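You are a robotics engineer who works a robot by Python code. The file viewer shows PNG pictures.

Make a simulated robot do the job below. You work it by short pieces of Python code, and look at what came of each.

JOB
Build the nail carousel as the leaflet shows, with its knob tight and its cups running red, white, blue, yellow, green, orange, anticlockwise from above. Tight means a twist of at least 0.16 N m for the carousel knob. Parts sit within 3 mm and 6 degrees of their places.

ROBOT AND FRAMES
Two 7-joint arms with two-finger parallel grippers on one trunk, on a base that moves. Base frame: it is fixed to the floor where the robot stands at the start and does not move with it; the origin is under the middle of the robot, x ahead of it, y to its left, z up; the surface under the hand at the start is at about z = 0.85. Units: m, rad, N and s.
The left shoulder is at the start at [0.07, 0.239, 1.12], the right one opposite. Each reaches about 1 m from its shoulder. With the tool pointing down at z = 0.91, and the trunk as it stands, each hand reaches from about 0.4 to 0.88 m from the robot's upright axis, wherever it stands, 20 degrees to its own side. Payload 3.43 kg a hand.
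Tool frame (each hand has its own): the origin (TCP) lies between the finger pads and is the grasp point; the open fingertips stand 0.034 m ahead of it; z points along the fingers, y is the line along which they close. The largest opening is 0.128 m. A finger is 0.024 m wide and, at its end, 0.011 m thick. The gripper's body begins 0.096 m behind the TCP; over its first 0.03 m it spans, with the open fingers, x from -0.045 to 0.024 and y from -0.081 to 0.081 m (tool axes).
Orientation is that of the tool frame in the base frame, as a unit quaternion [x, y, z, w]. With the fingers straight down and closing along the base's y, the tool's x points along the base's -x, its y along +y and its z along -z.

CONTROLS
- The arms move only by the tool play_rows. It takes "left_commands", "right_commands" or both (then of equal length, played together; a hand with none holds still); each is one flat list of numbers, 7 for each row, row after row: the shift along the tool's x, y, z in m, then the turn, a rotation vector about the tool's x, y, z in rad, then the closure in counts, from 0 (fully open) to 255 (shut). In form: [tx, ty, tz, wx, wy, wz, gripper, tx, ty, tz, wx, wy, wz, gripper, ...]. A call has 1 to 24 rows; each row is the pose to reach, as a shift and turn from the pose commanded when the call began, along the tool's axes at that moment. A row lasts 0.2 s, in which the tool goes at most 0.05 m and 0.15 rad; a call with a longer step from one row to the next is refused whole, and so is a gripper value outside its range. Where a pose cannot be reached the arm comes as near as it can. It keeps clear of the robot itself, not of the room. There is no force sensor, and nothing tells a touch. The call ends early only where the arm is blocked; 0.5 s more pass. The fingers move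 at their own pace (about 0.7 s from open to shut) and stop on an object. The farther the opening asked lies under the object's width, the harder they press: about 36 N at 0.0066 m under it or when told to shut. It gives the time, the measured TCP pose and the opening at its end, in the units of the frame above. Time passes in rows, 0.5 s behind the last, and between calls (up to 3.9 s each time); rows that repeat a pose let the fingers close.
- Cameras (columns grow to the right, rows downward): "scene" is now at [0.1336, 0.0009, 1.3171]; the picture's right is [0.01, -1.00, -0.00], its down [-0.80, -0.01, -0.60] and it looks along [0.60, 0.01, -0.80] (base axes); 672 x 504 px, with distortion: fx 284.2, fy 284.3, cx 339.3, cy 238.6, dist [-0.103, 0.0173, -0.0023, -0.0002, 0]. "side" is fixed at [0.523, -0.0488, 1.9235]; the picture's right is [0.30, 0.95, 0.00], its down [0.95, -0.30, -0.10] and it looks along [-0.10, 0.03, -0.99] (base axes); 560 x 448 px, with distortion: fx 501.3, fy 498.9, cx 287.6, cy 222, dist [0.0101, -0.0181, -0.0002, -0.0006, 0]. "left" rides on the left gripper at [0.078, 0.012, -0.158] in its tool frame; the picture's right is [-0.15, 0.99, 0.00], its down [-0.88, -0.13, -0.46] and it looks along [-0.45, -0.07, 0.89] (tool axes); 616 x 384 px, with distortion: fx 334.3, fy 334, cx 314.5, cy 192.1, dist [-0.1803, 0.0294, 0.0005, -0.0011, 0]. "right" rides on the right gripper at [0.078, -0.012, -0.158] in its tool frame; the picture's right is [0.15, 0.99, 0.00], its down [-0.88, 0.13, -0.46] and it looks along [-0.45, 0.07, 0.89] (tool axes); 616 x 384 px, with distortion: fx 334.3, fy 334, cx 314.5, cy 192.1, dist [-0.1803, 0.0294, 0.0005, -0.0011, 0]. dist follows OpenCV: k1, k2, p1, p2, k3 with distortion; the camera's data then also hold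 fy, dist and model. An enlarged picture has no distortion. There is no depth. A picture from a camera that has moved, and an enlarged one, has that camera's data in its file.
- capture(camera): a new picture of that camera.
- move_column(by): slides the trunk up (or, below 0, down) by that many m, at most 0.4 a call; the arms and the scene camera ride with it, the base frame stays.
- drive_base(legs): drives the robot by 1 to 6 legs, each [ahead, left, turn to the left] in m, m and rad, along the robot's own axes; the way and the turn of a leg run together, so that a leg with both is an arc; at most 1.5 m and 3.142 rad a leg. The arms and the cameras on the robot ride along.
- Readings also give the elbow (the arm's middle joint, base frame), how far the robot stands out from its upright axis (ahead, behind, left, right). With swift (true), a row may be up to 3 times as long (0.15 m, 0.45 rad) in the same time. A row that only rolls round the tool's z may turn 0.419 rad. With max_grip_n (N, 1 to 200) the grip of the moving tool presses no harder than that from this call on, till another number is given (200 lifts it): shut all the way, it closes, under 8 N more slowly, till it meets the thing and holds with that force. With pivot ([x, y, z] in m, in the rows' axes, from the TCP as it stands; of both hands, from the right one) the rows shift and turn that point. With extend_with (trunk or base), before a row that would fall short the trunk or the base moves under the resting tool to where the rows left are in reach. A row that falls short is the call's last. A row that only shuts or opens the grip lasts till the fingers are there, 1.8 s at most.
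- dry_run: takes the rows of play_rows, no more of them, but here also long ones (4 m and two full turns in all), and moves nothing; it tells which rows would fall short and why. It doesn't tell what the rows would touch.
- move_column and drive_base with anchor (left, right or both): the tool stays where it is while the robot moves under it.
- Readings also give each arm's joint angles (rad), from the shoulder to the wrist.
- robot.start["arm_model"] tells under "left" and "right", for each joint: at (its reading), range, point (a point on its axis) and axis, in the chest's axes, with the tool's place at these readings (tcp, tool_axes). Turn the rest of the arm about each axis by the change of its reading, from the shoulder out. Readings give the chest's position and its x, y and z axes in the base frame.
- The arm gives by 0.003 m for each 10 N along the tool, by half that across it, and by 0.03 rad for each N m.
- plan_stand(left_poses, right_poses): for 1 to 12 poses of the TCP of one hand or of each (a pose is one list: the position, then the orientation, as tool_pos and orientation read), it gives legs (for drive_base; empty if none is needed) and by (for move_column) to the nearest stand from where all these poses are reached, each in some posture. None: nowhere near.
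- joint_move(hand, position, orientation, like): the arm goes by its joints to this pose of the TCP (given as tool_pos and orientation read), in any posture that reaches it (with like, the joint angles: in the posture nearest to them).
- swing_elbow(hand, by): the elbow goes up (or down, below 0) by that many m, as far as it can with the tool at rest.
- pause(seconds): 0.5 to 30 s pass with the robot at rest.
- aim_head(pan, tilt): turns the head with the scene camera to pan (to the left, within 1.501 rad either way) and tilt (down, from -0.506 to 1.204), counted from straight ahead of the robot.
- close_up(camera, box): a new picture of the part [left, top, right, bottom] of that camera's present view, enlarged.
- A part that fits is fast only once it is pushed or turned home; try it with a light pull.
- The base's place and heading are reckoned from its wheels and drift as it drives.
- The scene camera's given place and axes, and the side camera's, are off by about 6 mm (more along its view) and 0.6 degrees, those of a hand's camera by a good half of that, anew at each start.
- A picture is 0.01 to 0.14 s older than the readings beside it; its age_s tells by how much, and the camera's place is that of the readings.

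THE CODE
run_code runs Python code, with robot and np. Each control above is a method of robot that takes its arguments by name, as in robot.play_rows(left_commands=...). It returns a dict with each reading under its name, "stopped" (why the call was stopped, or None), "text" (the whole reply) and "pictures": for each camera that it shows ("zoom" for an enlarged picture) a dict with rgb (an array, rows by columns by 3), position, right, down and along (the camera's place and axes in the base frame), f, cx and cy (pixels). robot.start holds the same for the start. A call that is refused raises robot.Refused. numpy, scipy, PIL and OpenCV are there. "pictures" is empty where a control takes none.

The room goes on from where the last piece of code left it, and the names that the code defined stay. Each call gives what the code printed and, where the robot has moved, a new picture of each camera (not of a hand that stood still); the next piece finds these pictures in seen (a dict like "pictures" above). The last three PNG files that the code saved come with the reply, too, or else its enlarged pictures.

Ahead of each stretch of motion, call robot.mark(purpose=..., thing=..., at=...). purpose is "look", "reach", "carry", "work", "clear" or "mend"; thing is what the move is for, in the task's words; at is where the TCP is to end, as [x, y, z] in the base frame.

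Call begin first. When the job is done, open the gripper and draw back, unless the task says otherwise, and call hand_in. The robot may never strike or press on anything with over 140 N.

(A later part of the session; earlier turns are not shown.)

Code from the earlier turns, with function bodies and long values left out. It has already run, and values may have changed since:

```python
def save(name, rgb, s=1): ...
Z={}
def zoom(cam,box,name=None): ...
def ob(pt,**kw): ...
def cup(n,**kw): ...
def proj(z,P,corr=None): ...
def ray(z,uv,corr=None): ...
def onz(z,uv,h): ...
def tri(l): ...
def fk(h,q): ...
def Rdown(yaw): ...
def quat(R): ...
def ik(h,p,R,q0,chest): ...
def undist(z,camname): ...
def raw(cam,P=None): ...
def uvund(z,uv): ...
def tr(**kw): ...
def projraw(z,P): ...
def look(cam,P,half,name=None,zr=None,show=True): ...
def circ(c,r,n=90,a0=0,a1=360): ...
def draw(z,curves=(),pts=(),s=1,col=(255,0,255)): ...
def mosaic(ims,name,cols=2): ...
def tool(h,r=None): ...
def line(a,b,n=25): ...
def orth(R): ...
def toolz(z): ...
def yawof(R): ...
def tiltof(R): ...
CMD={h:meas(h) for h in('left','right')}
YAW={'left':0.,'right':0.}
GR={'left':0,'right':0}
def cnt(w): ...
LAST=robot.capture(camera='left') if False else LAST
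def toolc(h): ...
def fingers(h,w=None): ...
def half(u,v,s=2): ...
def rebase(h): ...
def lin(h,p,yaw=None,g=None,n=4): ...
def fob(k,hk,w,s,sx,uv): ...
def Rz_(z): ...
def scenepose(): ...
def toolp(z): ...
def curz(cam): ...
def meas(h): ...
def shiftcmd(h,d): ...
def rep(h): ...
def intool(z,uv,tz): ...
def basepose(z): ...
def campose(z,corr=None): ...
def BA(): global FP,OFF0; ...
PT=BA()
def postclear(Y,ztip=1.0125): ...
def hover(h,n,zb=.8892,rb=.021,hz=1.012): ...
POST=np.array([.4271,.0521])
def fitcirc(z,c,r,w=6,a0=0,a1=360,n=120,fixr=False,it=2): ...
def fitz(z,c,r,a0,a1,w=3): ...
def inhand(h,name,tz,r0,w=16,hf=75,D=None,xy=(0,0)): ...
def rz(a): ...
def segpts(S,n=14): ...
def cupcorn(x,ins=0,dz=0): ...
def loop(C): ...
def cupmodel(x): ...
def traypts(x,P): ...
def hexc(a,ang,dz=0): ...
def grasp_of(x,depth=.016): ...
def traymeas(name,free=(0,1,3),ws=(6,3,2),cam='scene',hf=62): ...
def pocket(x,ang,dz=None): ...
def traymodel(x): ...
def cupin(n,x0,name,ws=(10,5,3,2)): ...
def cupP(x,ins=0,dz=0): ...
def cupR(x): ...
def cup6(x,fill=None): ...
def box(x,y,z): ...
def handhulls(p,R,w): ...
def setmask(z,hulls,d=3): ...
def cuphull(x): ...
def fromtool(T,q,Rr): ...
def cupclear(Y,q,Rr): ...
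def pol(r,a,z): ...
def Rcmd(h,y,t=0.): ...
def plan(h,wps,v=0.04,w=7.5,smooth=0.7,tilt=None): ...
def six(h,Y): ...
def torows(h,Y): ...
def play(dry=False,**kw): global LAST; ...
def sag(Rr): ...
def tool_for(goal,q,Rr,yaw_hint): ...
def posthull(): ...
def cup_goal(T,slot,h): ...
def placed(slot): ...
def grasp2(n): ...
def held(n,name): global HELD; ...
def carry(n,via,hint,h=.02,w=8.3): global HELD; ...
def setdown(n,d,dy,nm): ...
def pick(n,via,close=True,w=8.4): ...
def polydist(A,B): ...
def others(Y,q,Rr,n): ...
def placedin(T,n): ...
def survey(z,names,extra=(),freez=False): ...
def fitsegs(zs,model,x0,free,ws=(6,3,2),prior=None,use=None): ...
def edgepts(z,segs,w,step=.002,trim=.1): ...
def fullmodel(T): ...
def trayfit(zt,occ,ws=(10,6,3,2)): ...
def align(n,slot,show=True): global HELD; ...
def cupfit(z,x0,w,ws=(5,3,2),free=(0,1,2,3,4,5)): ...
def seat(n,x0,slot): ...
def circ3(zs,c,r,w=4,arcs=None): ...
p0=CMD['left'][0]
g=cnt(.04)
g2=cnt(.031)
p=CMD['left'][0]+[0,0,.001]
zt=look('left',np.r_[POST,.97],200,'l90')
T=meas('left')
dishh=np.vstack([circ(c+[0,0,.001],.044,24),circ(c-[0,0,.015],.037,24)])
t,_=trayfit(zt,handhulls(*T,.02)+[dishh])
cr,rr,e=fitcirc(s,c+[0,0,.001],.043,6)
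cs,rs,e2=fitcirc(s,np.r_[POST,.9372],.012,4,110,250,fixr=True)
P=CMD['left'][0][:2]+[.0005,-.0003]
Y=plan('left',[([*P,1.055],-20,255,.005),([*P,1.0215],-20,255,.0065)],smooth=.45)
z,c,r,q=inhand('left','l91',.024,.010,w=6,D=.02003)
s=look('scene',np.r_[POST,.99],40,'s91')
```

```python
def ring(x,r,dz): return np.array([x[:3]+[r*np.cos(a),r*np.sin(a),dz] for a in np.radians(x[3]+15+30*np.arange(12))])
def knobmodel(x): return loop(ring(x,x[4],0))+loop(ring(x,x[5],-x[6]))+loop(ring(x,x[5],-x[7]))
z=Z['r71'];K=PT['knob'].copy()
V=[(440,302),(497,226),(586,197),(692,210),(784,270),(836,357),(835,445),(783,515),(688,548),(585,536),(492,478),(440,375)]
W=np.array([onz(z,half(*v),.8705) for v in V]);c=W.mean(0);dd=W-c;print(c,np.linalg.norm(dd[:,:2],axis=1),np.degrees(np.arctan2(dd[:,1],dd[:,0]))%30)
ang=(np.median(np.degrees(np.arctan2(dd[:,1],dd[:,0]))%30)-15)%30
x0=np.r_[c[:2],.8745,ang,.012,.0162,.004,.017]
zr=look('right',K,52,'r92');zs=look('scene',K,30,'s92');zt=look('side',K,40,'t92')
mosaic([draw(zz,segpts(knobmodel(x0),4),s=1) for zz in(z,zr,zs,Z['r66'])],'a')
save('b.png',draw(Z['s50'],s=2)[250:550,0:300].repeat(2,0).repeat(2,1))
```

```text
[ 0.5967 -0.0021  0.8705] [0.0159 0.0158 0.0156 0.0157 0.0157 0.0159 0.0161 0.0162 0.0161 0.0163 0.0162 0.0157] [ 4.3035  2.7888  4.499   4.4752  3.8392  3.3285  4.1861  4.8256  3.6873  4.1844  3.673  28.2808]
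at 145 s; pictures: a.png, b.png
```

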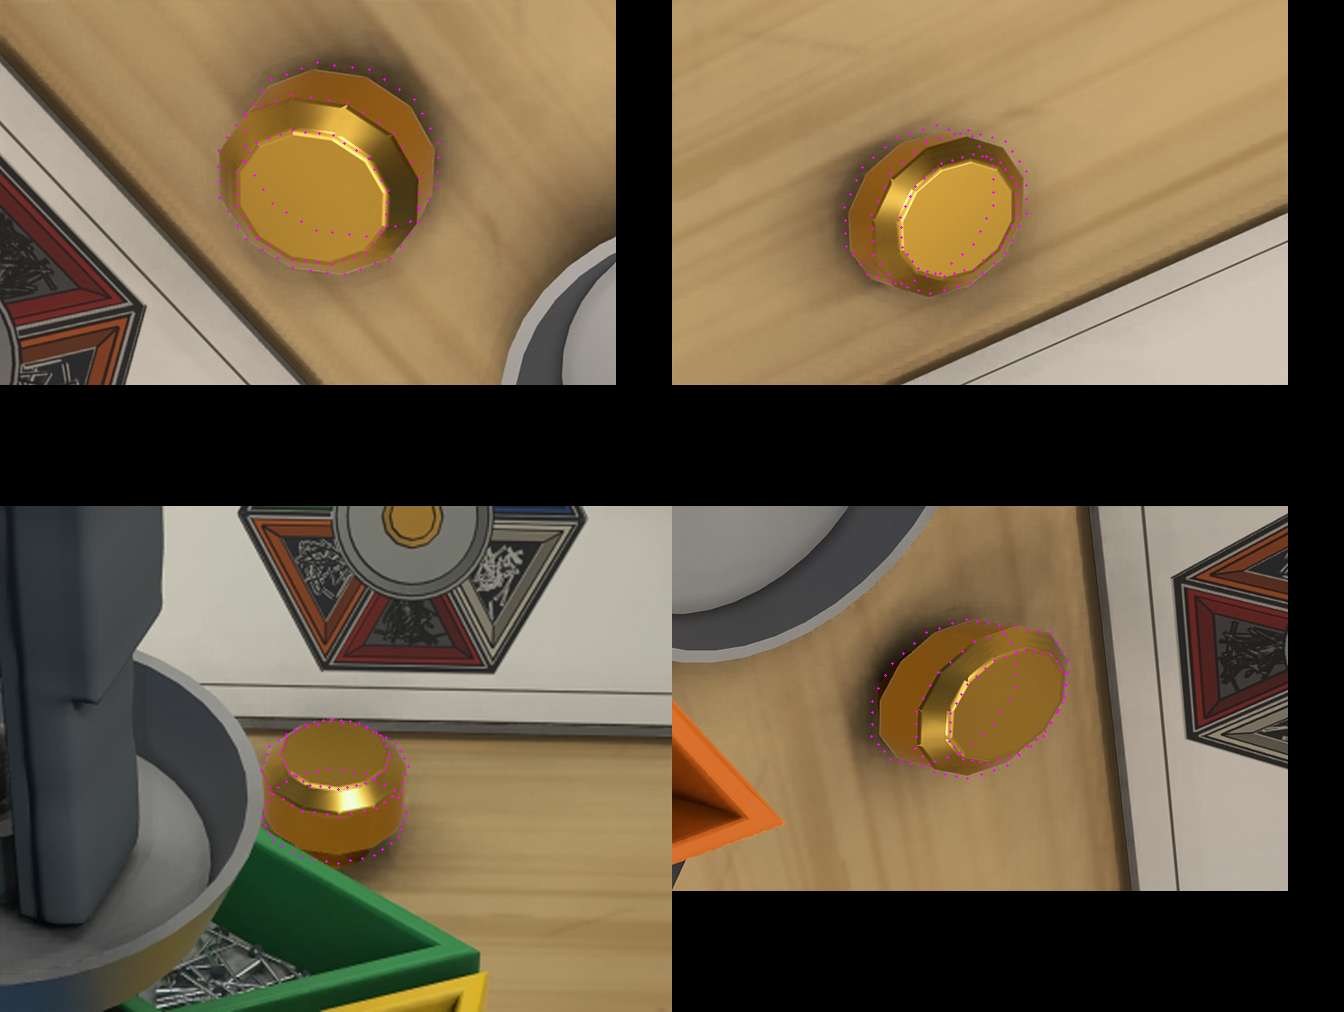

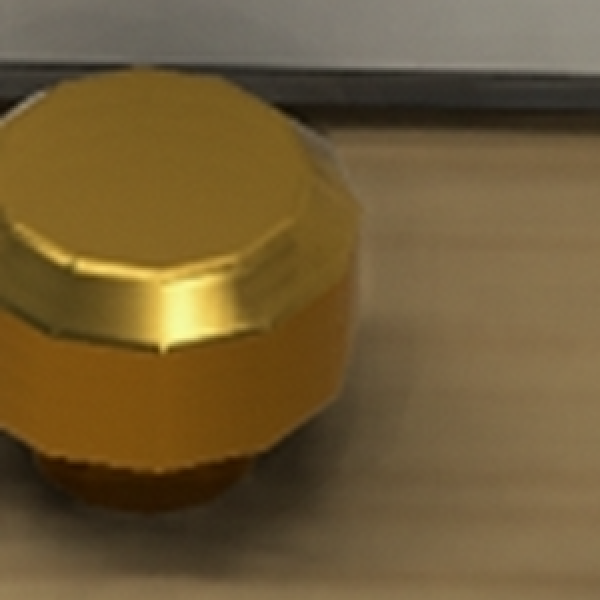

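```python
p0=CMD['left'][0]-[0,0,.0006];g=cnt(.034)
robot.mark(purpose="clear",thing="dish",at=[.40,.32,1.08])
play(left=np.array([np.r_[p0,-20,g]]))
YL=plan('left',[(p0+[0,0,.05],-20,g,.02),([.42,.14,1.09],-20,cnt(.06),.035),([.40,.32,1.09],-20,cnt(.09))],smooth=.55);print(postclear(YL))
KN=np.array([.5962,-.0017]);GK=cnt(.043)
YR=plan('right',[([.585,-.04,.99],30,GK),([*KN,.945],49,GK,.03),([*KN,.91],49,GK,.02),([*KN,.8915],49,GK,.009)],smooth=.6);print(len(YL),len(YR))
assert 'every row' in play(dry=True,right=YR,left=YL) and postclear(YL)>.008
robot.mark(purpose="reach",thing="knob",at=[.596,-.002,.8925])
play(left=YL,right=YR)
def knobfit(name,x0,ws=(10,5,3,2),free=(0,1,2,3)):
    z=look('right',x0[:3]-[0,0,.008],62,name);T=toolp(z);setmask(z,handhulls(*T,LAST['right_grip_width']),2)
    o=campose(z)[0];use=list(range(24))+[24+i for i in range(12) if (o-x0[:3])[:2]@np.array([np.cos(np.radians(x0[3]+30+30*i)),np.sin(np.radians(x0[3]+30+30*i))])>.04]
    x,e,k=fitsegs([z],knobmodel,x0,free,ws=ws,use=use);q=T[1].T@(x[:3]-T[0]);print('knob',x,'tool',q,'rel yaw',round((x[3]-yawof(T[1])+15)%30-15,2),e,k)
    return z,x,q,[knobmodel(x)[i] for i in use]
KM=np.r_[.5962,-.0019,.875,19,.012,.016,.0042,.0152]
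z,x,q,S=knobfit('r93',KM);save('a.png',draw(z,segpts(S,5),s=2))
s=look('scene',np.r_[POST,.985],45,'s93');save('b.png',draw(s,[circ(np.r_[POST,.9982],.043,50)],s=2))
```

```text
left t 146.2 pos [0.4261 0.0521 1.0218] err mm [-1.6  0.7  0.9] yaw -19.93 tilt [0.0004 0.0015] w 0.0342 q [1.957, 0.417, -1.672, 1.909, -1.223, 1.511, -2.026] chest z 1.1193
0.0117
12 17
dry 17 every row is in reach
left t 150.8 pos [0.4003 0.3191 1.0903] err mm [ 0.3 -0.9  0.3] yaw -20.06 tilt [ 0.0032 -0.0011] w 0.0902 q [2.079, 1.005, -1.63, 2.011, -1.168, 1.782, -2.454] chest z 1.1201
right t 150.8 pos [ 0.5958 -0.0025  0.8917] err mm [-0.4 -0.8  0.2] yaw 49.14 tilt [-0.0025 -0.0023] w 0.0435 q [1.637, 0.182, -1.658, 1.265, -1.487, 1.517, -2.918] chest z 1.1201
knob [ 0.5969 -0.0028  0.8742 18.9541  0.012   0.016   0.0042  0.0152] tool [-0.0006 -0.0011  0.0175] rel yaw -0.18 0.46 112
at 151 s; pictures: scene, right, left, side, a.png, b.png
```

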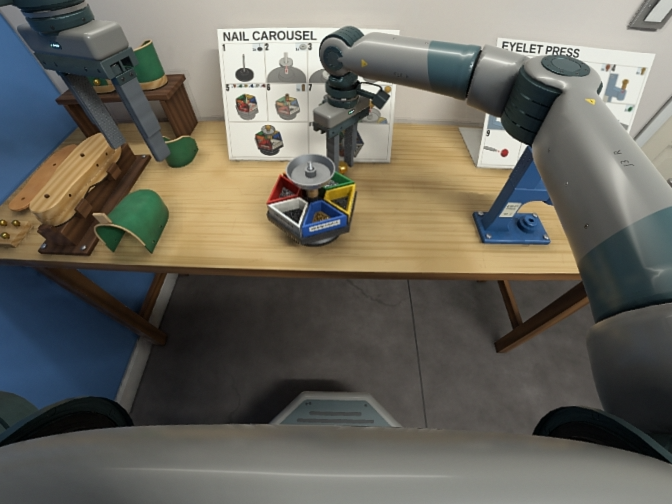

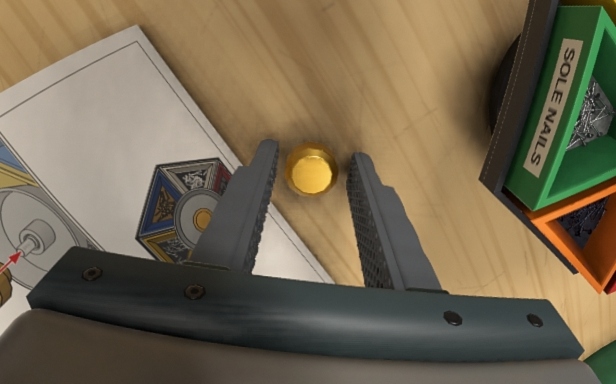

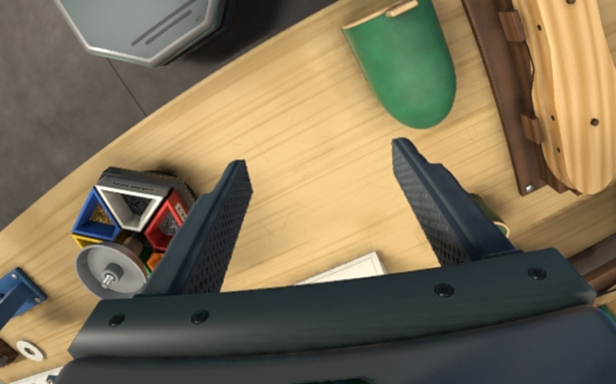

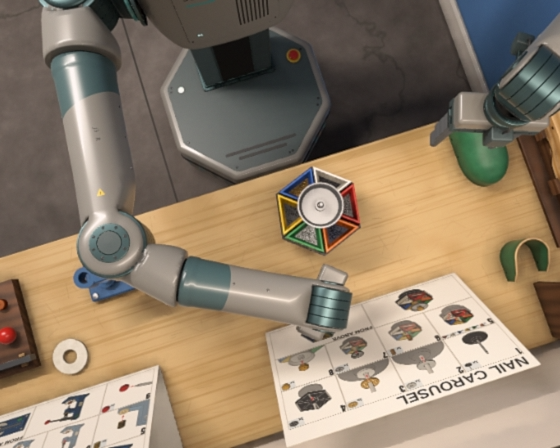

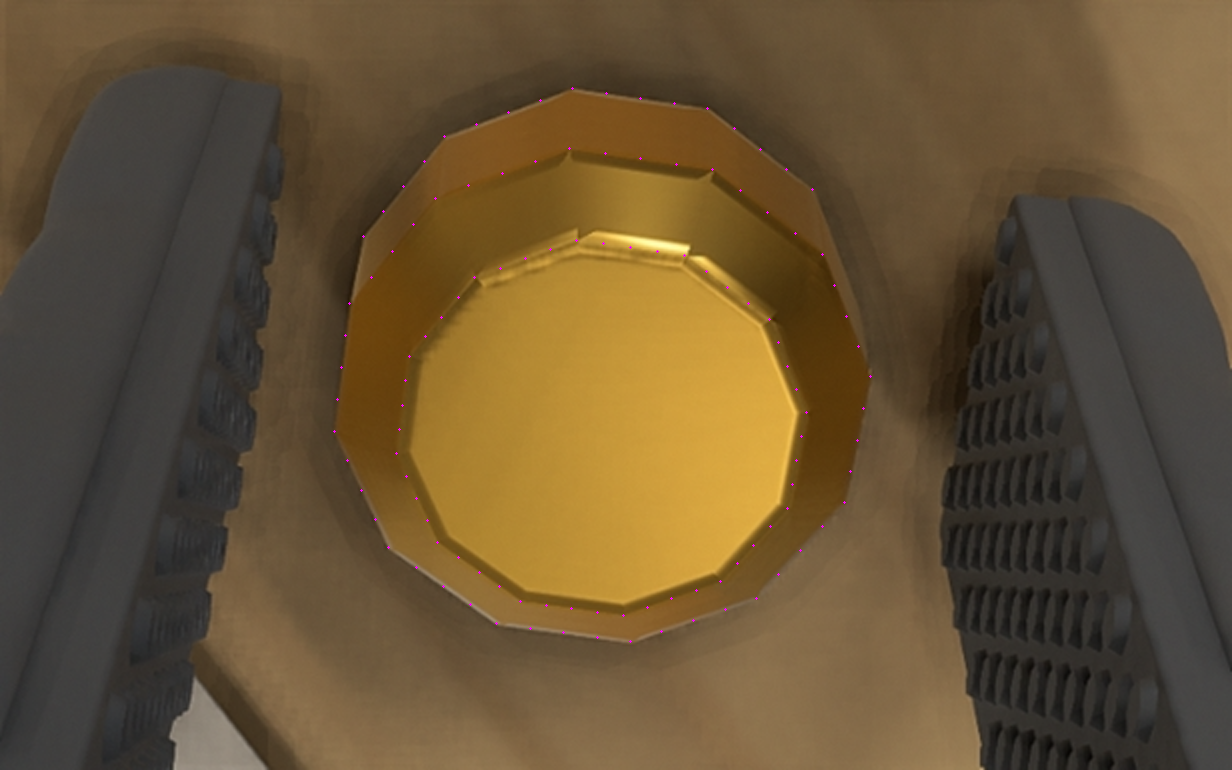

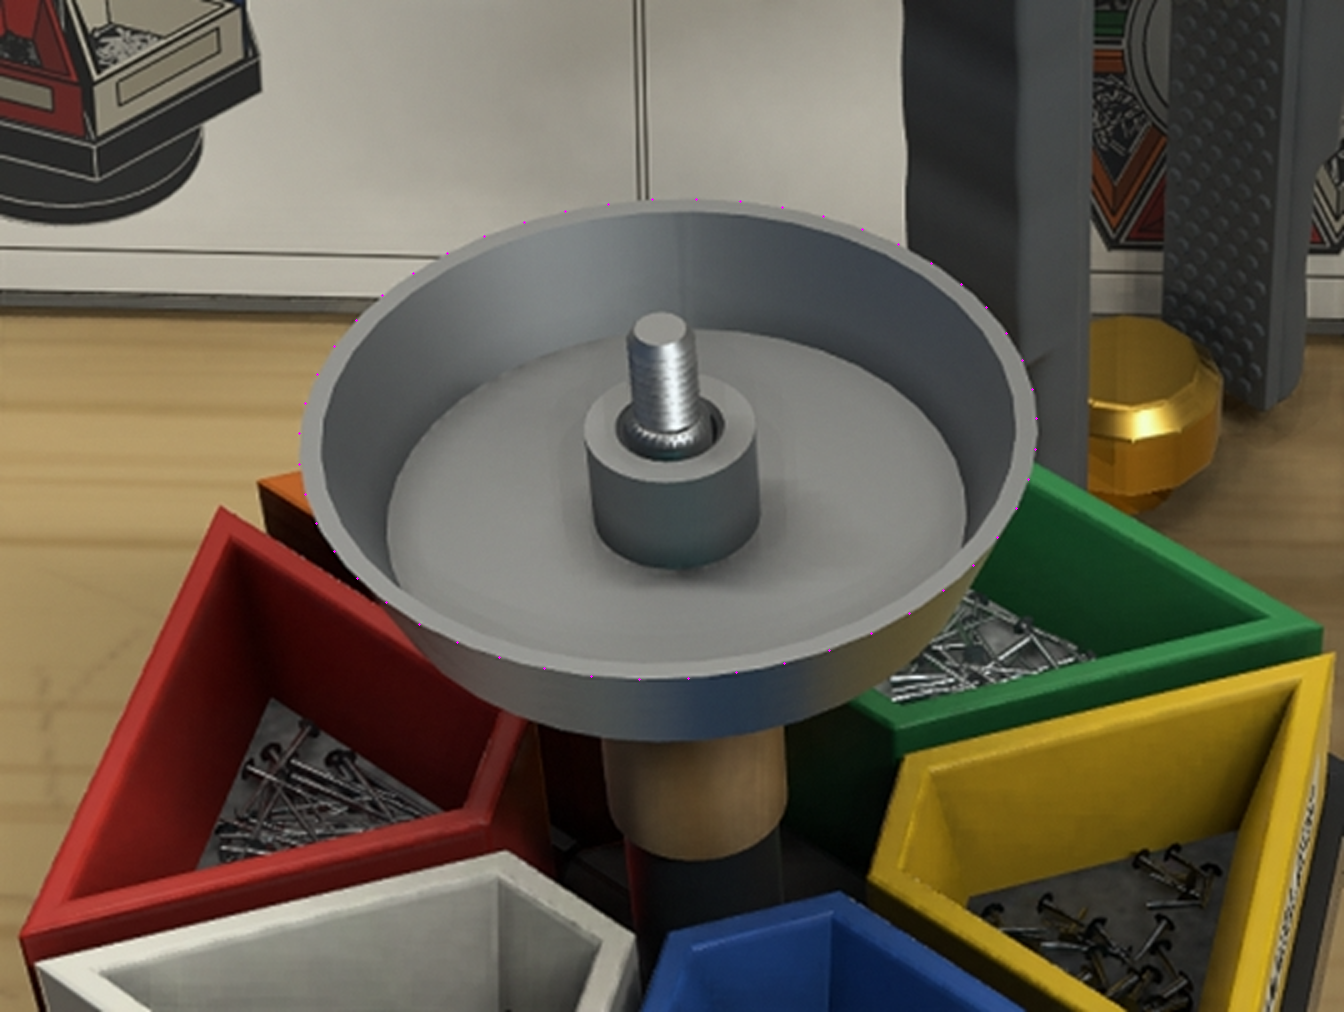

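```python
p=CMD['right'][0]+Rdown(49)@[q[0],q[1],0]
play(right=np.array([np.r_[p,48.9,cnt(.037)],np.r_[p,48.9,255],np.r_[p,48.9,255]]))
assert .027<LAST['right_grip_width']<.033
z,x,q,S=knobfit('r94',x,ws=(14,7,3,2));KQ=q.copy()
robot.mark(purpose="carry",thing="knob",at=[.427,.052,1.055])
YK=70;P=np.array([.4272,.0520])-(Rdown(YK)@[q[0],q[1],0])[:2];print(P)
Y=plan('right',[(p+[-.002,0,.05],49,255,.025),([.56,.008,1.04],52,255,.035),([*(P+[.03,-.009]),1.08],66,255,.035),([*P,1.074],YK,255,.016),([*P,1.060],YK,255,.008)],smooth=.6)
for y in Y: print(y[:4],round(np.linalg.norm(y[:2]-POST),3),round(y[2]-.043,3))
assert 'every row' in play(dry=True,right=Y)
play(right=Y);print(LAST['text'])
T=meas('right');x0=KM.copy();x0[:3]=T[0]+T[1]@KQ;x0[3]=yawof(T[1])%30
z,x,q,S=knobfit('r95',x0,ws=(5,3,2))
zd=look('right',np.r_[POST,1.01],120,'r96');cd,rd,e=fitcirc(zd,np.r_[POST,.9982],.043,10);print('dish rim',cd,rd*2000,e,'knob-dish',(x[:3]-cd)*1e3)
save('a.png',draw(zd,[circ(cd,rd,50),circ(np.r_[cd[:2],.9972],.01,20)],s=2))
s=look('scene',np.r_[POST,1.015],30,'s96');save('b.png',draw(s,segpts(knobmodel(x),3)+[circ(np.r_[POST,1.0122],.003,12),circ(x[:3]-[0,0,.0255],.009,20)],s=2))
```

```text
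right t 151.6 pos [ 0.597  -0.0006  0.8931] err mm [-0.4  1.4  1.6] yaw 49.11 tilt [-0.0027 -0.0024] w 0.0309 q [1.637, 0.178, -1.658, 1.257, -1.485, 1.52, -2.923] chest z 1.1201
knob [ 0.5984 -0.0013  0.8709 19.3638  0.012   0.016   0.0042  0.0152] tool [-0.0005 -0.0016  0.0222] rel yaw 0.25 0.79 54
[0.4255 0.0521]
[ 0.5969 -0.002   0.9033 48.9242] 0.178 0.86
[ 0.5956 -0.0019  0.9256 49.0078] 0.177 0.883
[ 0.5904 -0.0006  0.953  49.4301] 0.172 0.91
[ 0.58    0.0023  0.9842 50.3031] 0.161 0.941
[ 0.5679  0.0058  1.0155 51.3775] 0.148 0.972
[ 0.5496  0.0116  1.0401 53.4669] 0.129 0.997
[ 0.5218  0.0208  1.0545 57.1281] 0.1 1.012
[ 0.4915  0.031   1.0662 61.178 ] 0.068 1.023
[ 0.4636  0.0403  1.0755 64.9173] 0.038 1.032
[ 0.444   0.0465  1.0772 67.5417] 0.018 1.034
[ 0.431   0.0504  1.0739 69.2706] 0.004 1.031
[ 0.426   0.0519  1.0679 69.941 ] 0.001 1.025
[ 0.4256  0.0521  1.062  69.9994] 0.002 1.019
[ 0.4255  0.0521  1.06   70.    ] 0.002 1.017
dry 14 every row is in reach
right t 154.8 pos [0.4251 0.0526 1.0623] err mm [-0.5  0.6  2.3] yaw 70.13 tilt [-0.0024 -0.0054] w 0.0309 q [1.871, 0.173, -1.463, 1.695, -1.257, 1.691, -2.808] chest z 1.1206
clock: 154.8
left_tool_pos: [0.3999, 0.3198, 1.0903]
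left_orientation: [0.175, 0.985, -0.002, 0.001]
left_grip_width: 0.0902
left_joint angles: [2.077, 1.005, -1.63, 2.011, -1.169, 1.782, -2.454]
left_elbow: [0.2019, 0.5844, 1.2454]
right_tool_pos: [0.4243, 0.0529, 1.0621]
right_orientation: [-0.574, 0.819, -0.001, -0.003]
right_grip_width: 0.0309
right_joint angles: [1.871, 0.173, -1.463, 1.695, -1.257, 1.691, -2.808]
right_elbow: [0.3843, -0.2797, 1.2502]
right joints allow a turn about the tool's z of: [6.283, -0.175]
trunk travel left (down, up): [-0.6, 0.34]
robot x, y, heading: [-0.0929, 0.0002, 0.003]
stands out: [0.587, 0.299, 0.659, 0.339]
chest position: [-0.0891, 0.0008, 1.1206]
chest axes: [[1.0, 0.0015, -0.0041], [-0.0015, 1.0, -0.0015], [0.0041, 0.0015, 1.0]]
head pan, tilt: [0.014, 0.922]
knob [0.4262 0.0524 1.0406 8.0771 0.012  0.016  0.0042 0.0152] tool [-0.0003 -0.0012  0.0217] rel yaw -2.05 0.82 46
dish rim [0.4265 0.052  0.9982] 86.11810269885169 0.05368400279594232 knob-dish [-0.2059  0.3698 42.3884]
at 155 s; pictures: scene, right, side, a.png, b.png
```

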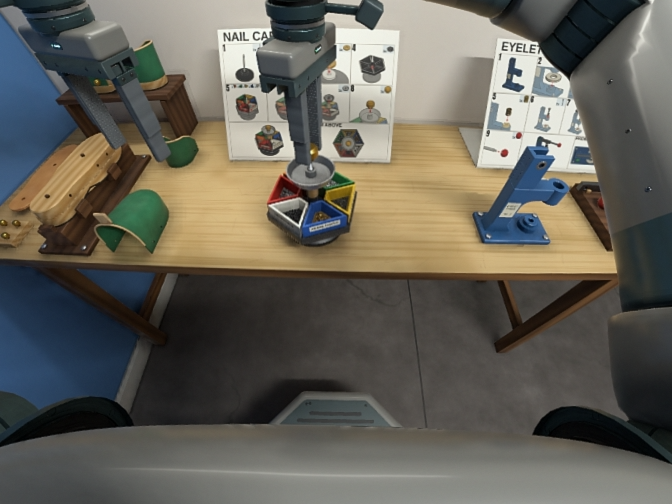

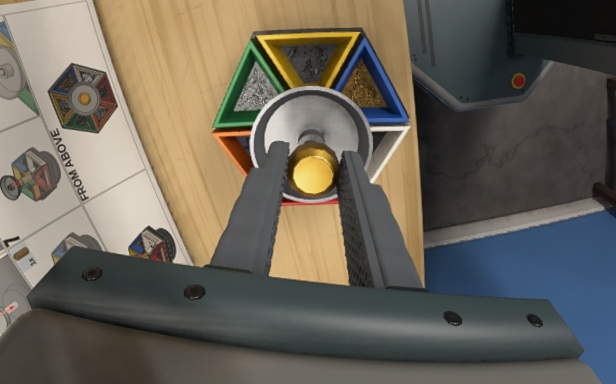

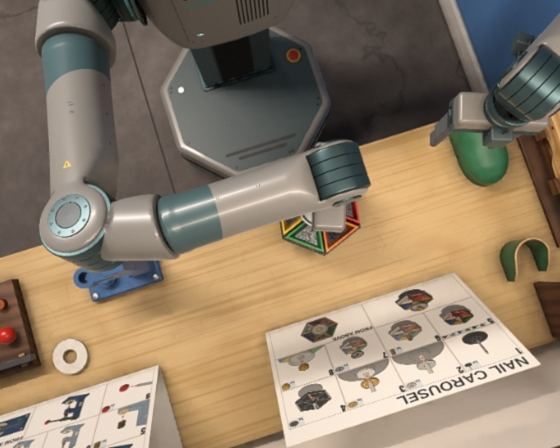

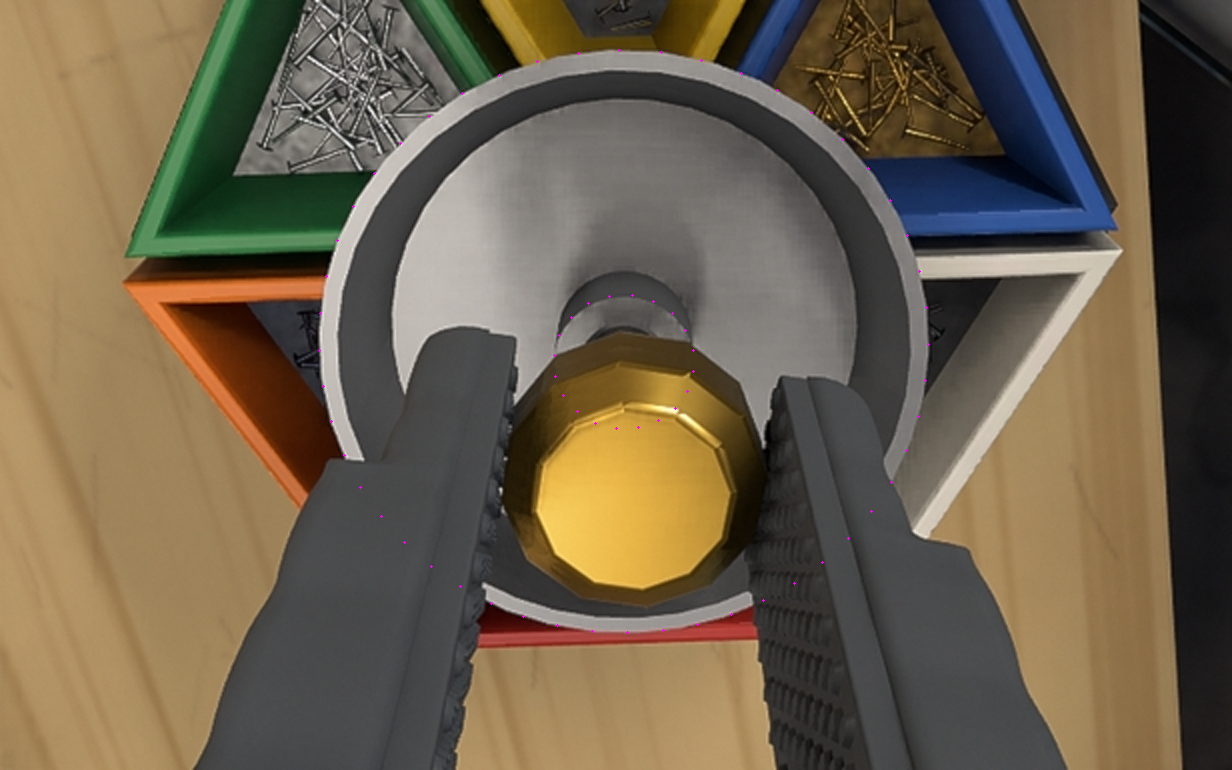

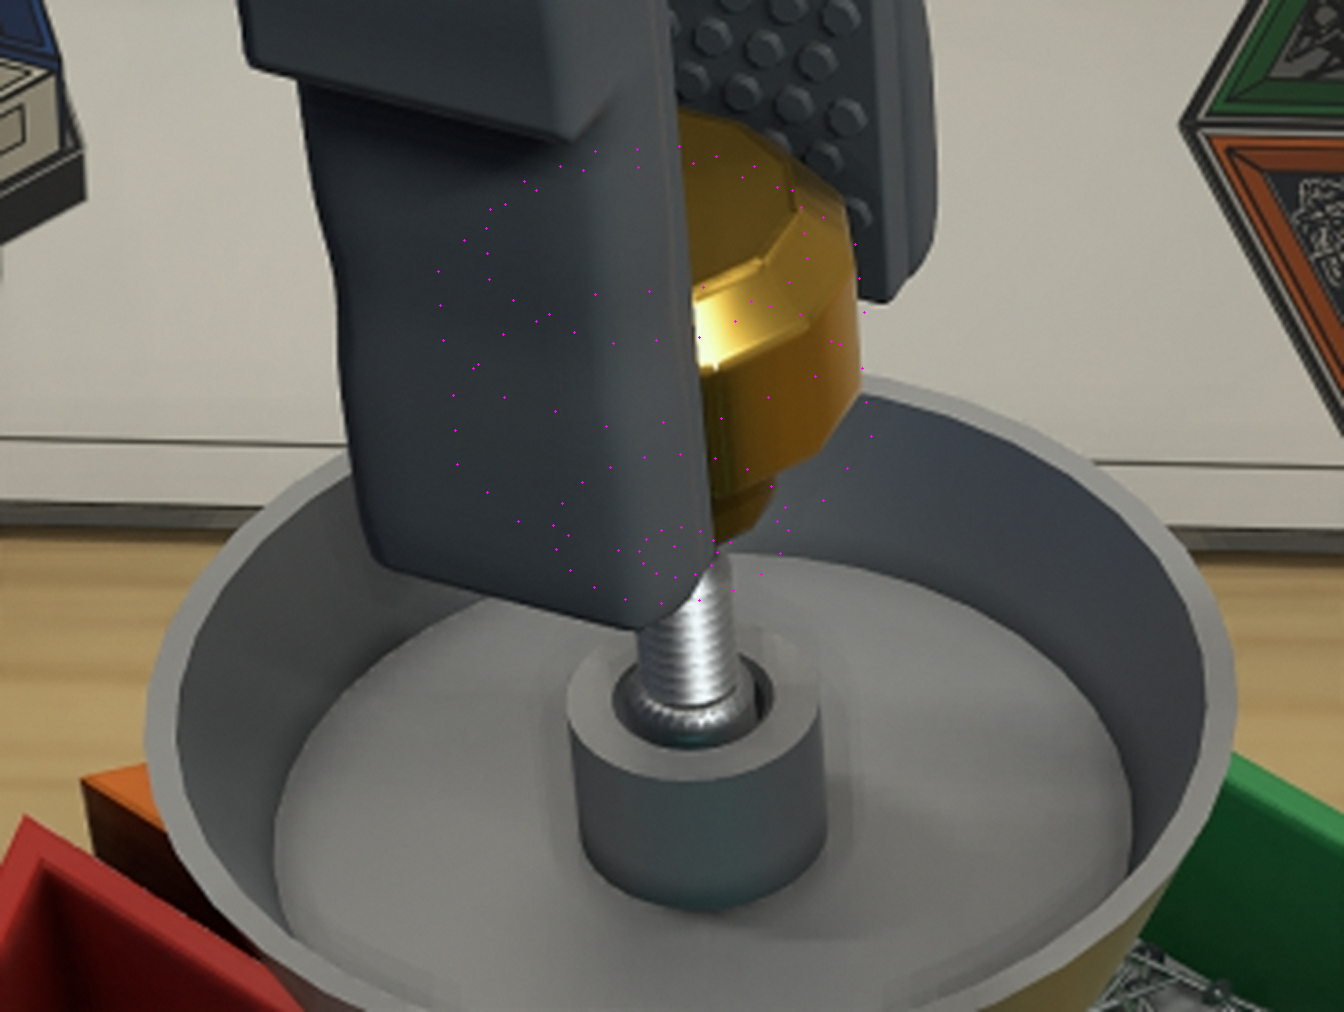

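```python
T=meas('right');x0=KM.copy();x0[:3]=T[0]+T[1]@[0,0,.0175];x0[3]=yawof(T[1])%30
z,x,q,S=knobfit('r97',x0,ws=(8,4,2),free=(0,1,3));z,x,q,S=knobfit('r97',x,ws=(3,2));KQ=q.copy()
save('a.png',draw(z,segpts(S,5),s=2))
ch,rh,e=fitcirc(zd,np.r_[cd[:2],.9972],.01,3,170,330,fixr=True);print('hub',ch,e,'knob-dish',(x[:3]-cd)*1e3)
cds,rds,e=fitcirc(s,np.r_[POST,.9982],.043,8);ct,rt,e2=fitcirc(Z['s93'],np.r_[POST,1.0122],.003,3,fixr=True);cd3,_,_=fitcirc(Z['s93'],np.r_[POST,.9982],.043,4);print('scene dish',cds,e,'tip-dish in s93',(ct-cd3)*1e3)
xs=x.copy();xs[:2]+=(cds-cd)[:2]
save('b.png',draw(s,segpts(knobmodel(xs),3)+[circ(np.r_[cds[:2],1.0122],.003,12),circ(xs[:3]-[0,0,.0255],.009,20)],s=2))
```

```text
knob [0.4252 0.053  1.0448 9.593  0.012  0.016  0.0042 0.0152] tool [-0.0005  0.      0.0175] rel yaw -0.53 0.33 98
knob [0.4252 0.053  1.0448 9.6488 0.012  0.016  0.0042 0.0152] tool [-0.0005  0.      0.0176] rel yaw -0.48 0.31 98
hub [0.4265 0.0523 0.9972] 0.007613299362510539 knob-dish [-1.2779  1.0058 46.5621]
scene dish [0.427  0.0519 0.9982] 0.04227377694077106 tip-dish in s93 [-0.0957  0.1435 14.    ]
at 155 s; pictures: a.png, b.png
```

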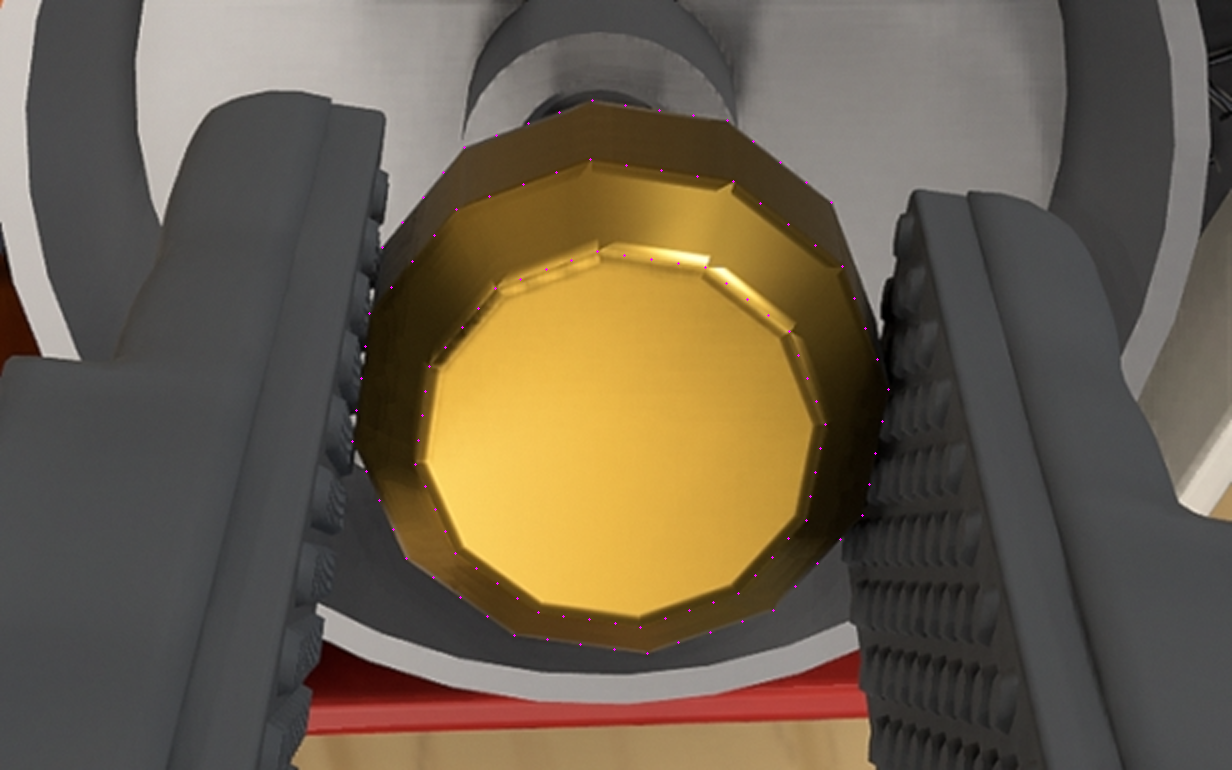

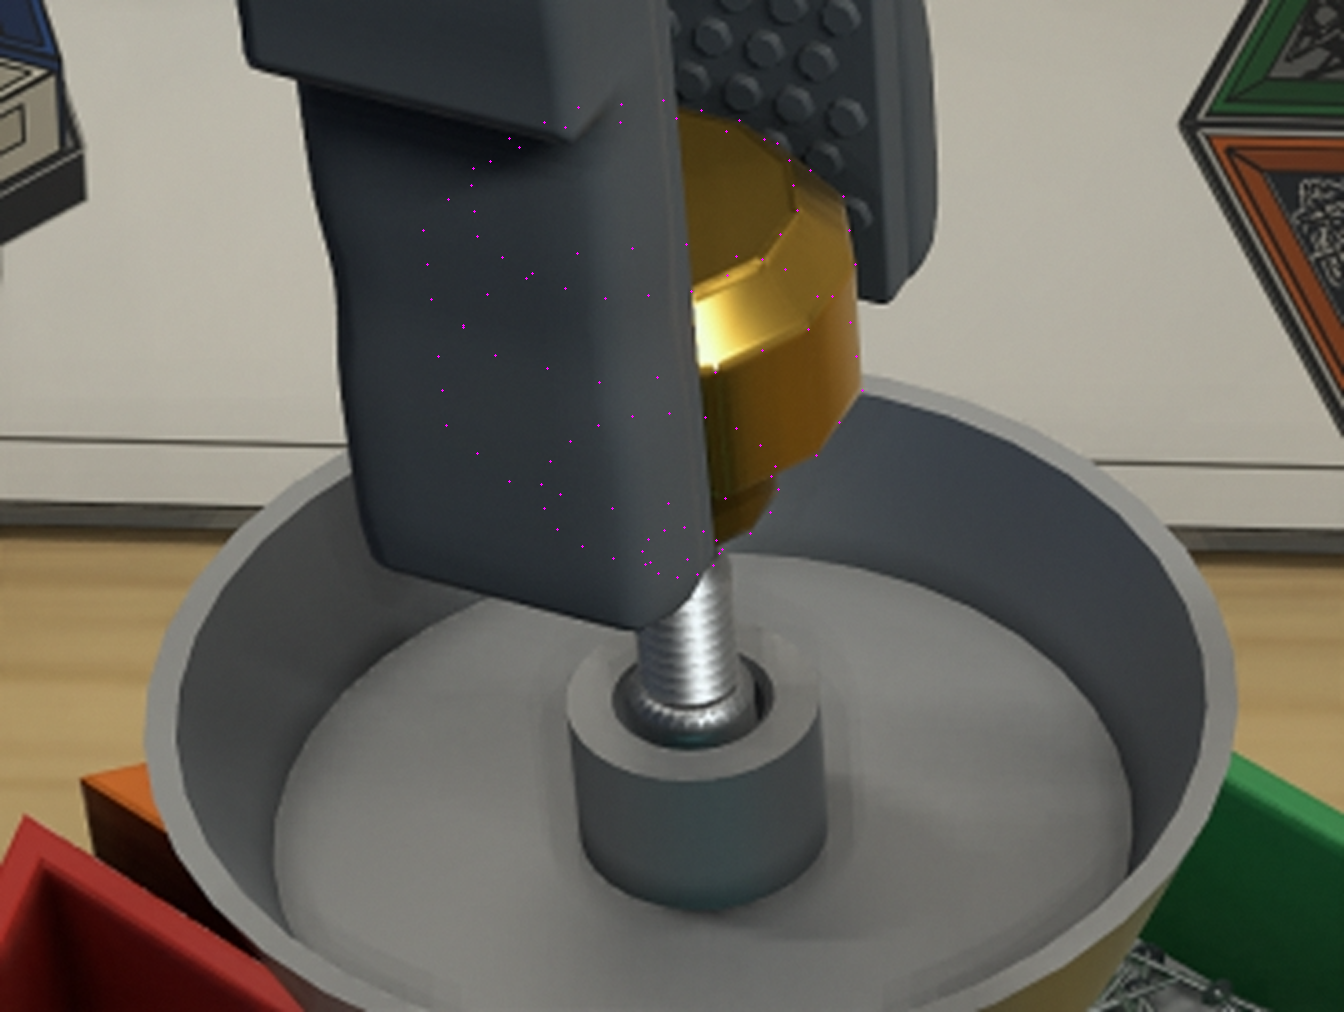

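```python
def state(n,show=True,rel=0.):
    T=meas('right');x0=KM.copy();x0[:3]=T[0]+T[1]@KQ;x0[3]=(yawof(T[1])+rel)%30
    zd=look('right',np.r_[POST,1.0],135,'rd'+n);cd,rd,e=fitcirc(zd,np.r_[POST,.9982],.043,10);o=campose(zd)[0];cd=o+(cd-o)*.04306/rd
    z=look('right',x0[:3]-[0,0,.008],62,'rk'+n);setmask(z,handhulls(*T,LAST['right_grip_width']),2)
    use=list(range(24))+[24+i for i in range(12) if (o-x0[:3])[:2]@np.array([np.cos(np.radians(x0[3]+30+30*i)),np.sin(np.radians(x0[3]+30+30*i))])>.04]
    x,e2,k=fitsegs([z],knobmodel,x0,[0,1,3],ws=(8,4),use=use);x,e2,k=fitsegs([z],knobmodel,x,[0,1,2,3],ws=(4,3,2),use=use);q=T[1].T@(x[:3]-T[0])
    print('knob-dish mm',((x[:3]-cd)*1e3).round(2),'hand-dish',((T[0]-cd)*1e3).round(2),'cmd',CMD['right'][0],'knob in tool',(q*1e3).round(2),'rel yaw',round((x[3]-yawof(T[1])+15)%30-15,2),'fits',round(e,3),e2,k,'dish',cd)
    s=look('scene',np.r_[POST,.985],50,'sk'+n)
    if show: save('a.png',draw(z,segpts([knobmodel(x)[i] for i in use],4),s=1));save('b.png',draw(s,s=2))
    return x,q,cd
state('98',False)
P=CMD['right'][0]+[.0012,-.00085,0];z0=P[2]
robot.mark(purpose="work",thing="knob",at=[.427,.052,1.04])
Y=plan('right',[(P-[0,0,.004],YK,255,.004),(P-[0,0,.0125],YK,255,.004)],smooth=.4)
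play(right=Y);x,q,cd=state('99')
```

```text
knob-dish mm [-1.27  1.4  45.33] hand-dish [-1.41  0.61 64.11] cmd [0.4255 0.0521 1.06  ] knob in tool [-0.9   0.13 18.77] rel yaw -0.5 fits 0.062 0.51 99 dish [0.4265 0.052  0.9982]
right t 156.2 pos [0.4269 0.0525 1.0473] err mm [ 0.2  1.2 -0.2] yaw 70.23 tilt [-0.0018 -0.0048] w 0.0309 q [1.861, 0.178, -1.485, 1.707, -1.269, 1.667, -2.808] chest z 1.1198
knob-dish mm [ 0.34  0.28 31.97] hand-dish [ 0.22 -0.2  49.77] cmd [0.4267 0.0512 1.0475] knob in tool [-0.59  0.05 17.8 ] rel yaw -0.74 fits 0.058 0.3 98 dish [0.4267 0.0527 0.9975]
at 156 s; pictures: scene, right, side, a.png, b.png
```

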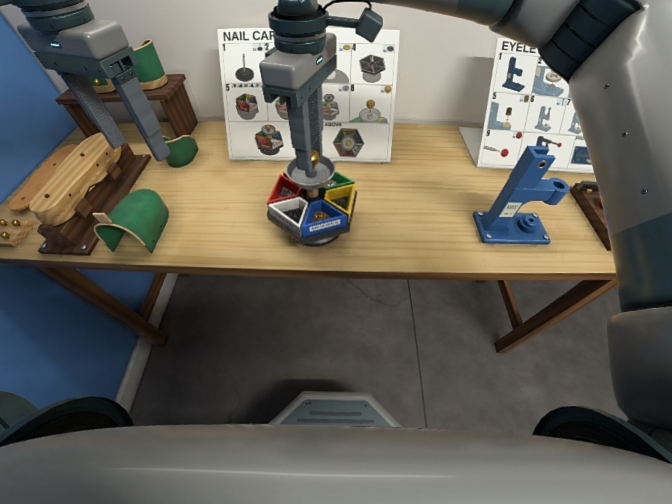

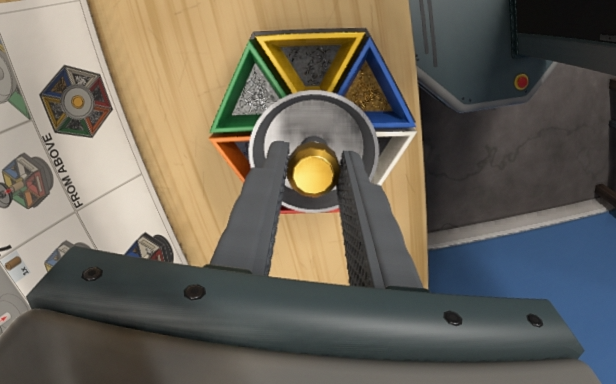

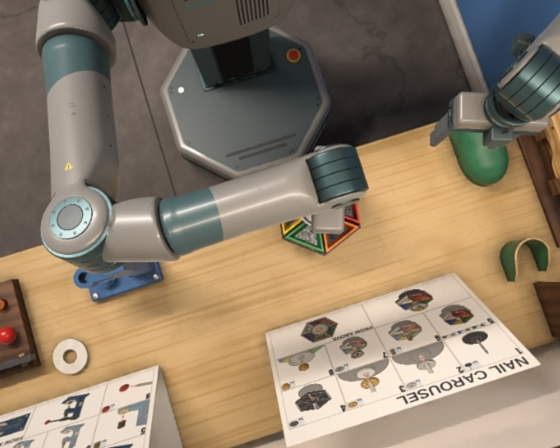

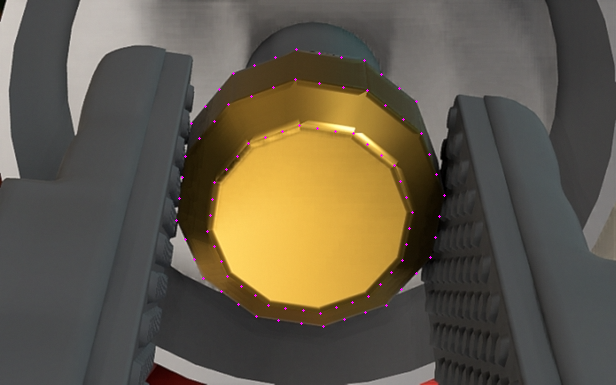

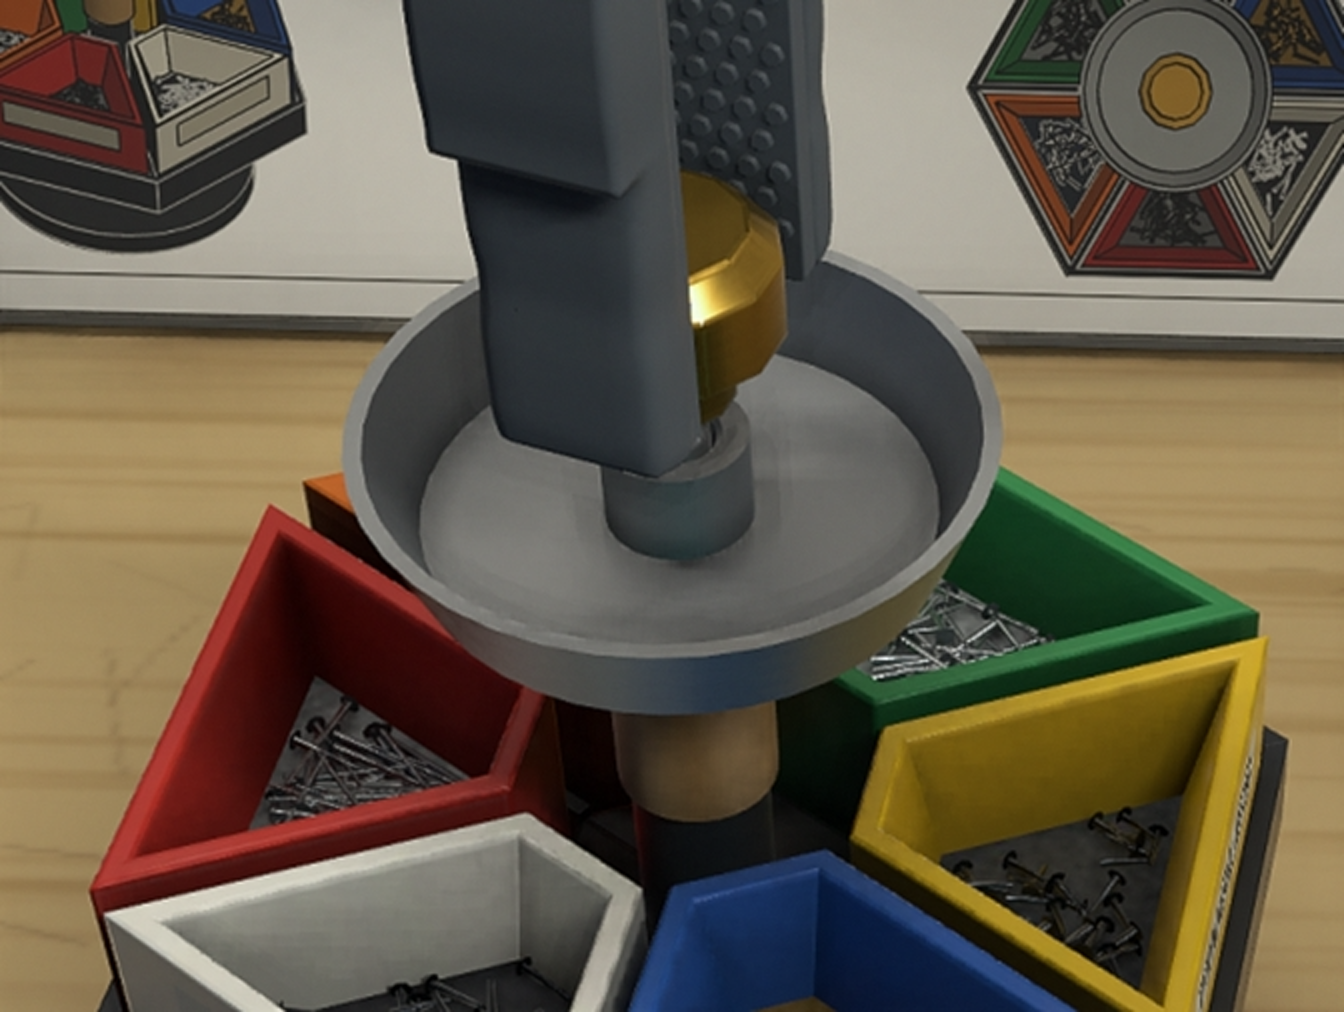

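```python
print(CMD,YAW,GR,KQ)
x,q,cd=state('100')
s=look('scene',np.array([0.68,0.085,0.98]),120,'leaf')
save('c.png',s['rgb'])
```

```text
{'left': (array([0.4 , 0.32, 1.09]), array([[-0.9397,  0.342 ,  0.    ],
       [ 0.342 ,  0.9397,  0.    ],
       [ 0.    ,  0.    , -1.    ]])), 'right': (array([0.4267, 0.0512, 1.0475]), array([[-0.342 , -0.9397,  0.    ],
       [-0.9397,  0.342 ,  0.    ],
       [ 0.    ,  0.    , -1.    ]]))} {'left': np.float64(-20.0), 'right': np.float64(70.0)} {'left': np.float64(76.0), 'right': np.float64(255.0)} [-0.0005  0.      0.0176]
knob-dish mm [ 0.34  0.28 31.98] hand-dish [ 0.22 -0.2  49.79] cmd [0.4267 0.0512 1.0475] knob in tool [-0.59  0.05 17.81] rel yaw -0.74 fits 0.061 0.27 98 dish [0.4267 0.0527 0.9975]
at 156 s; pictures: a.png, b.png, c.png
```

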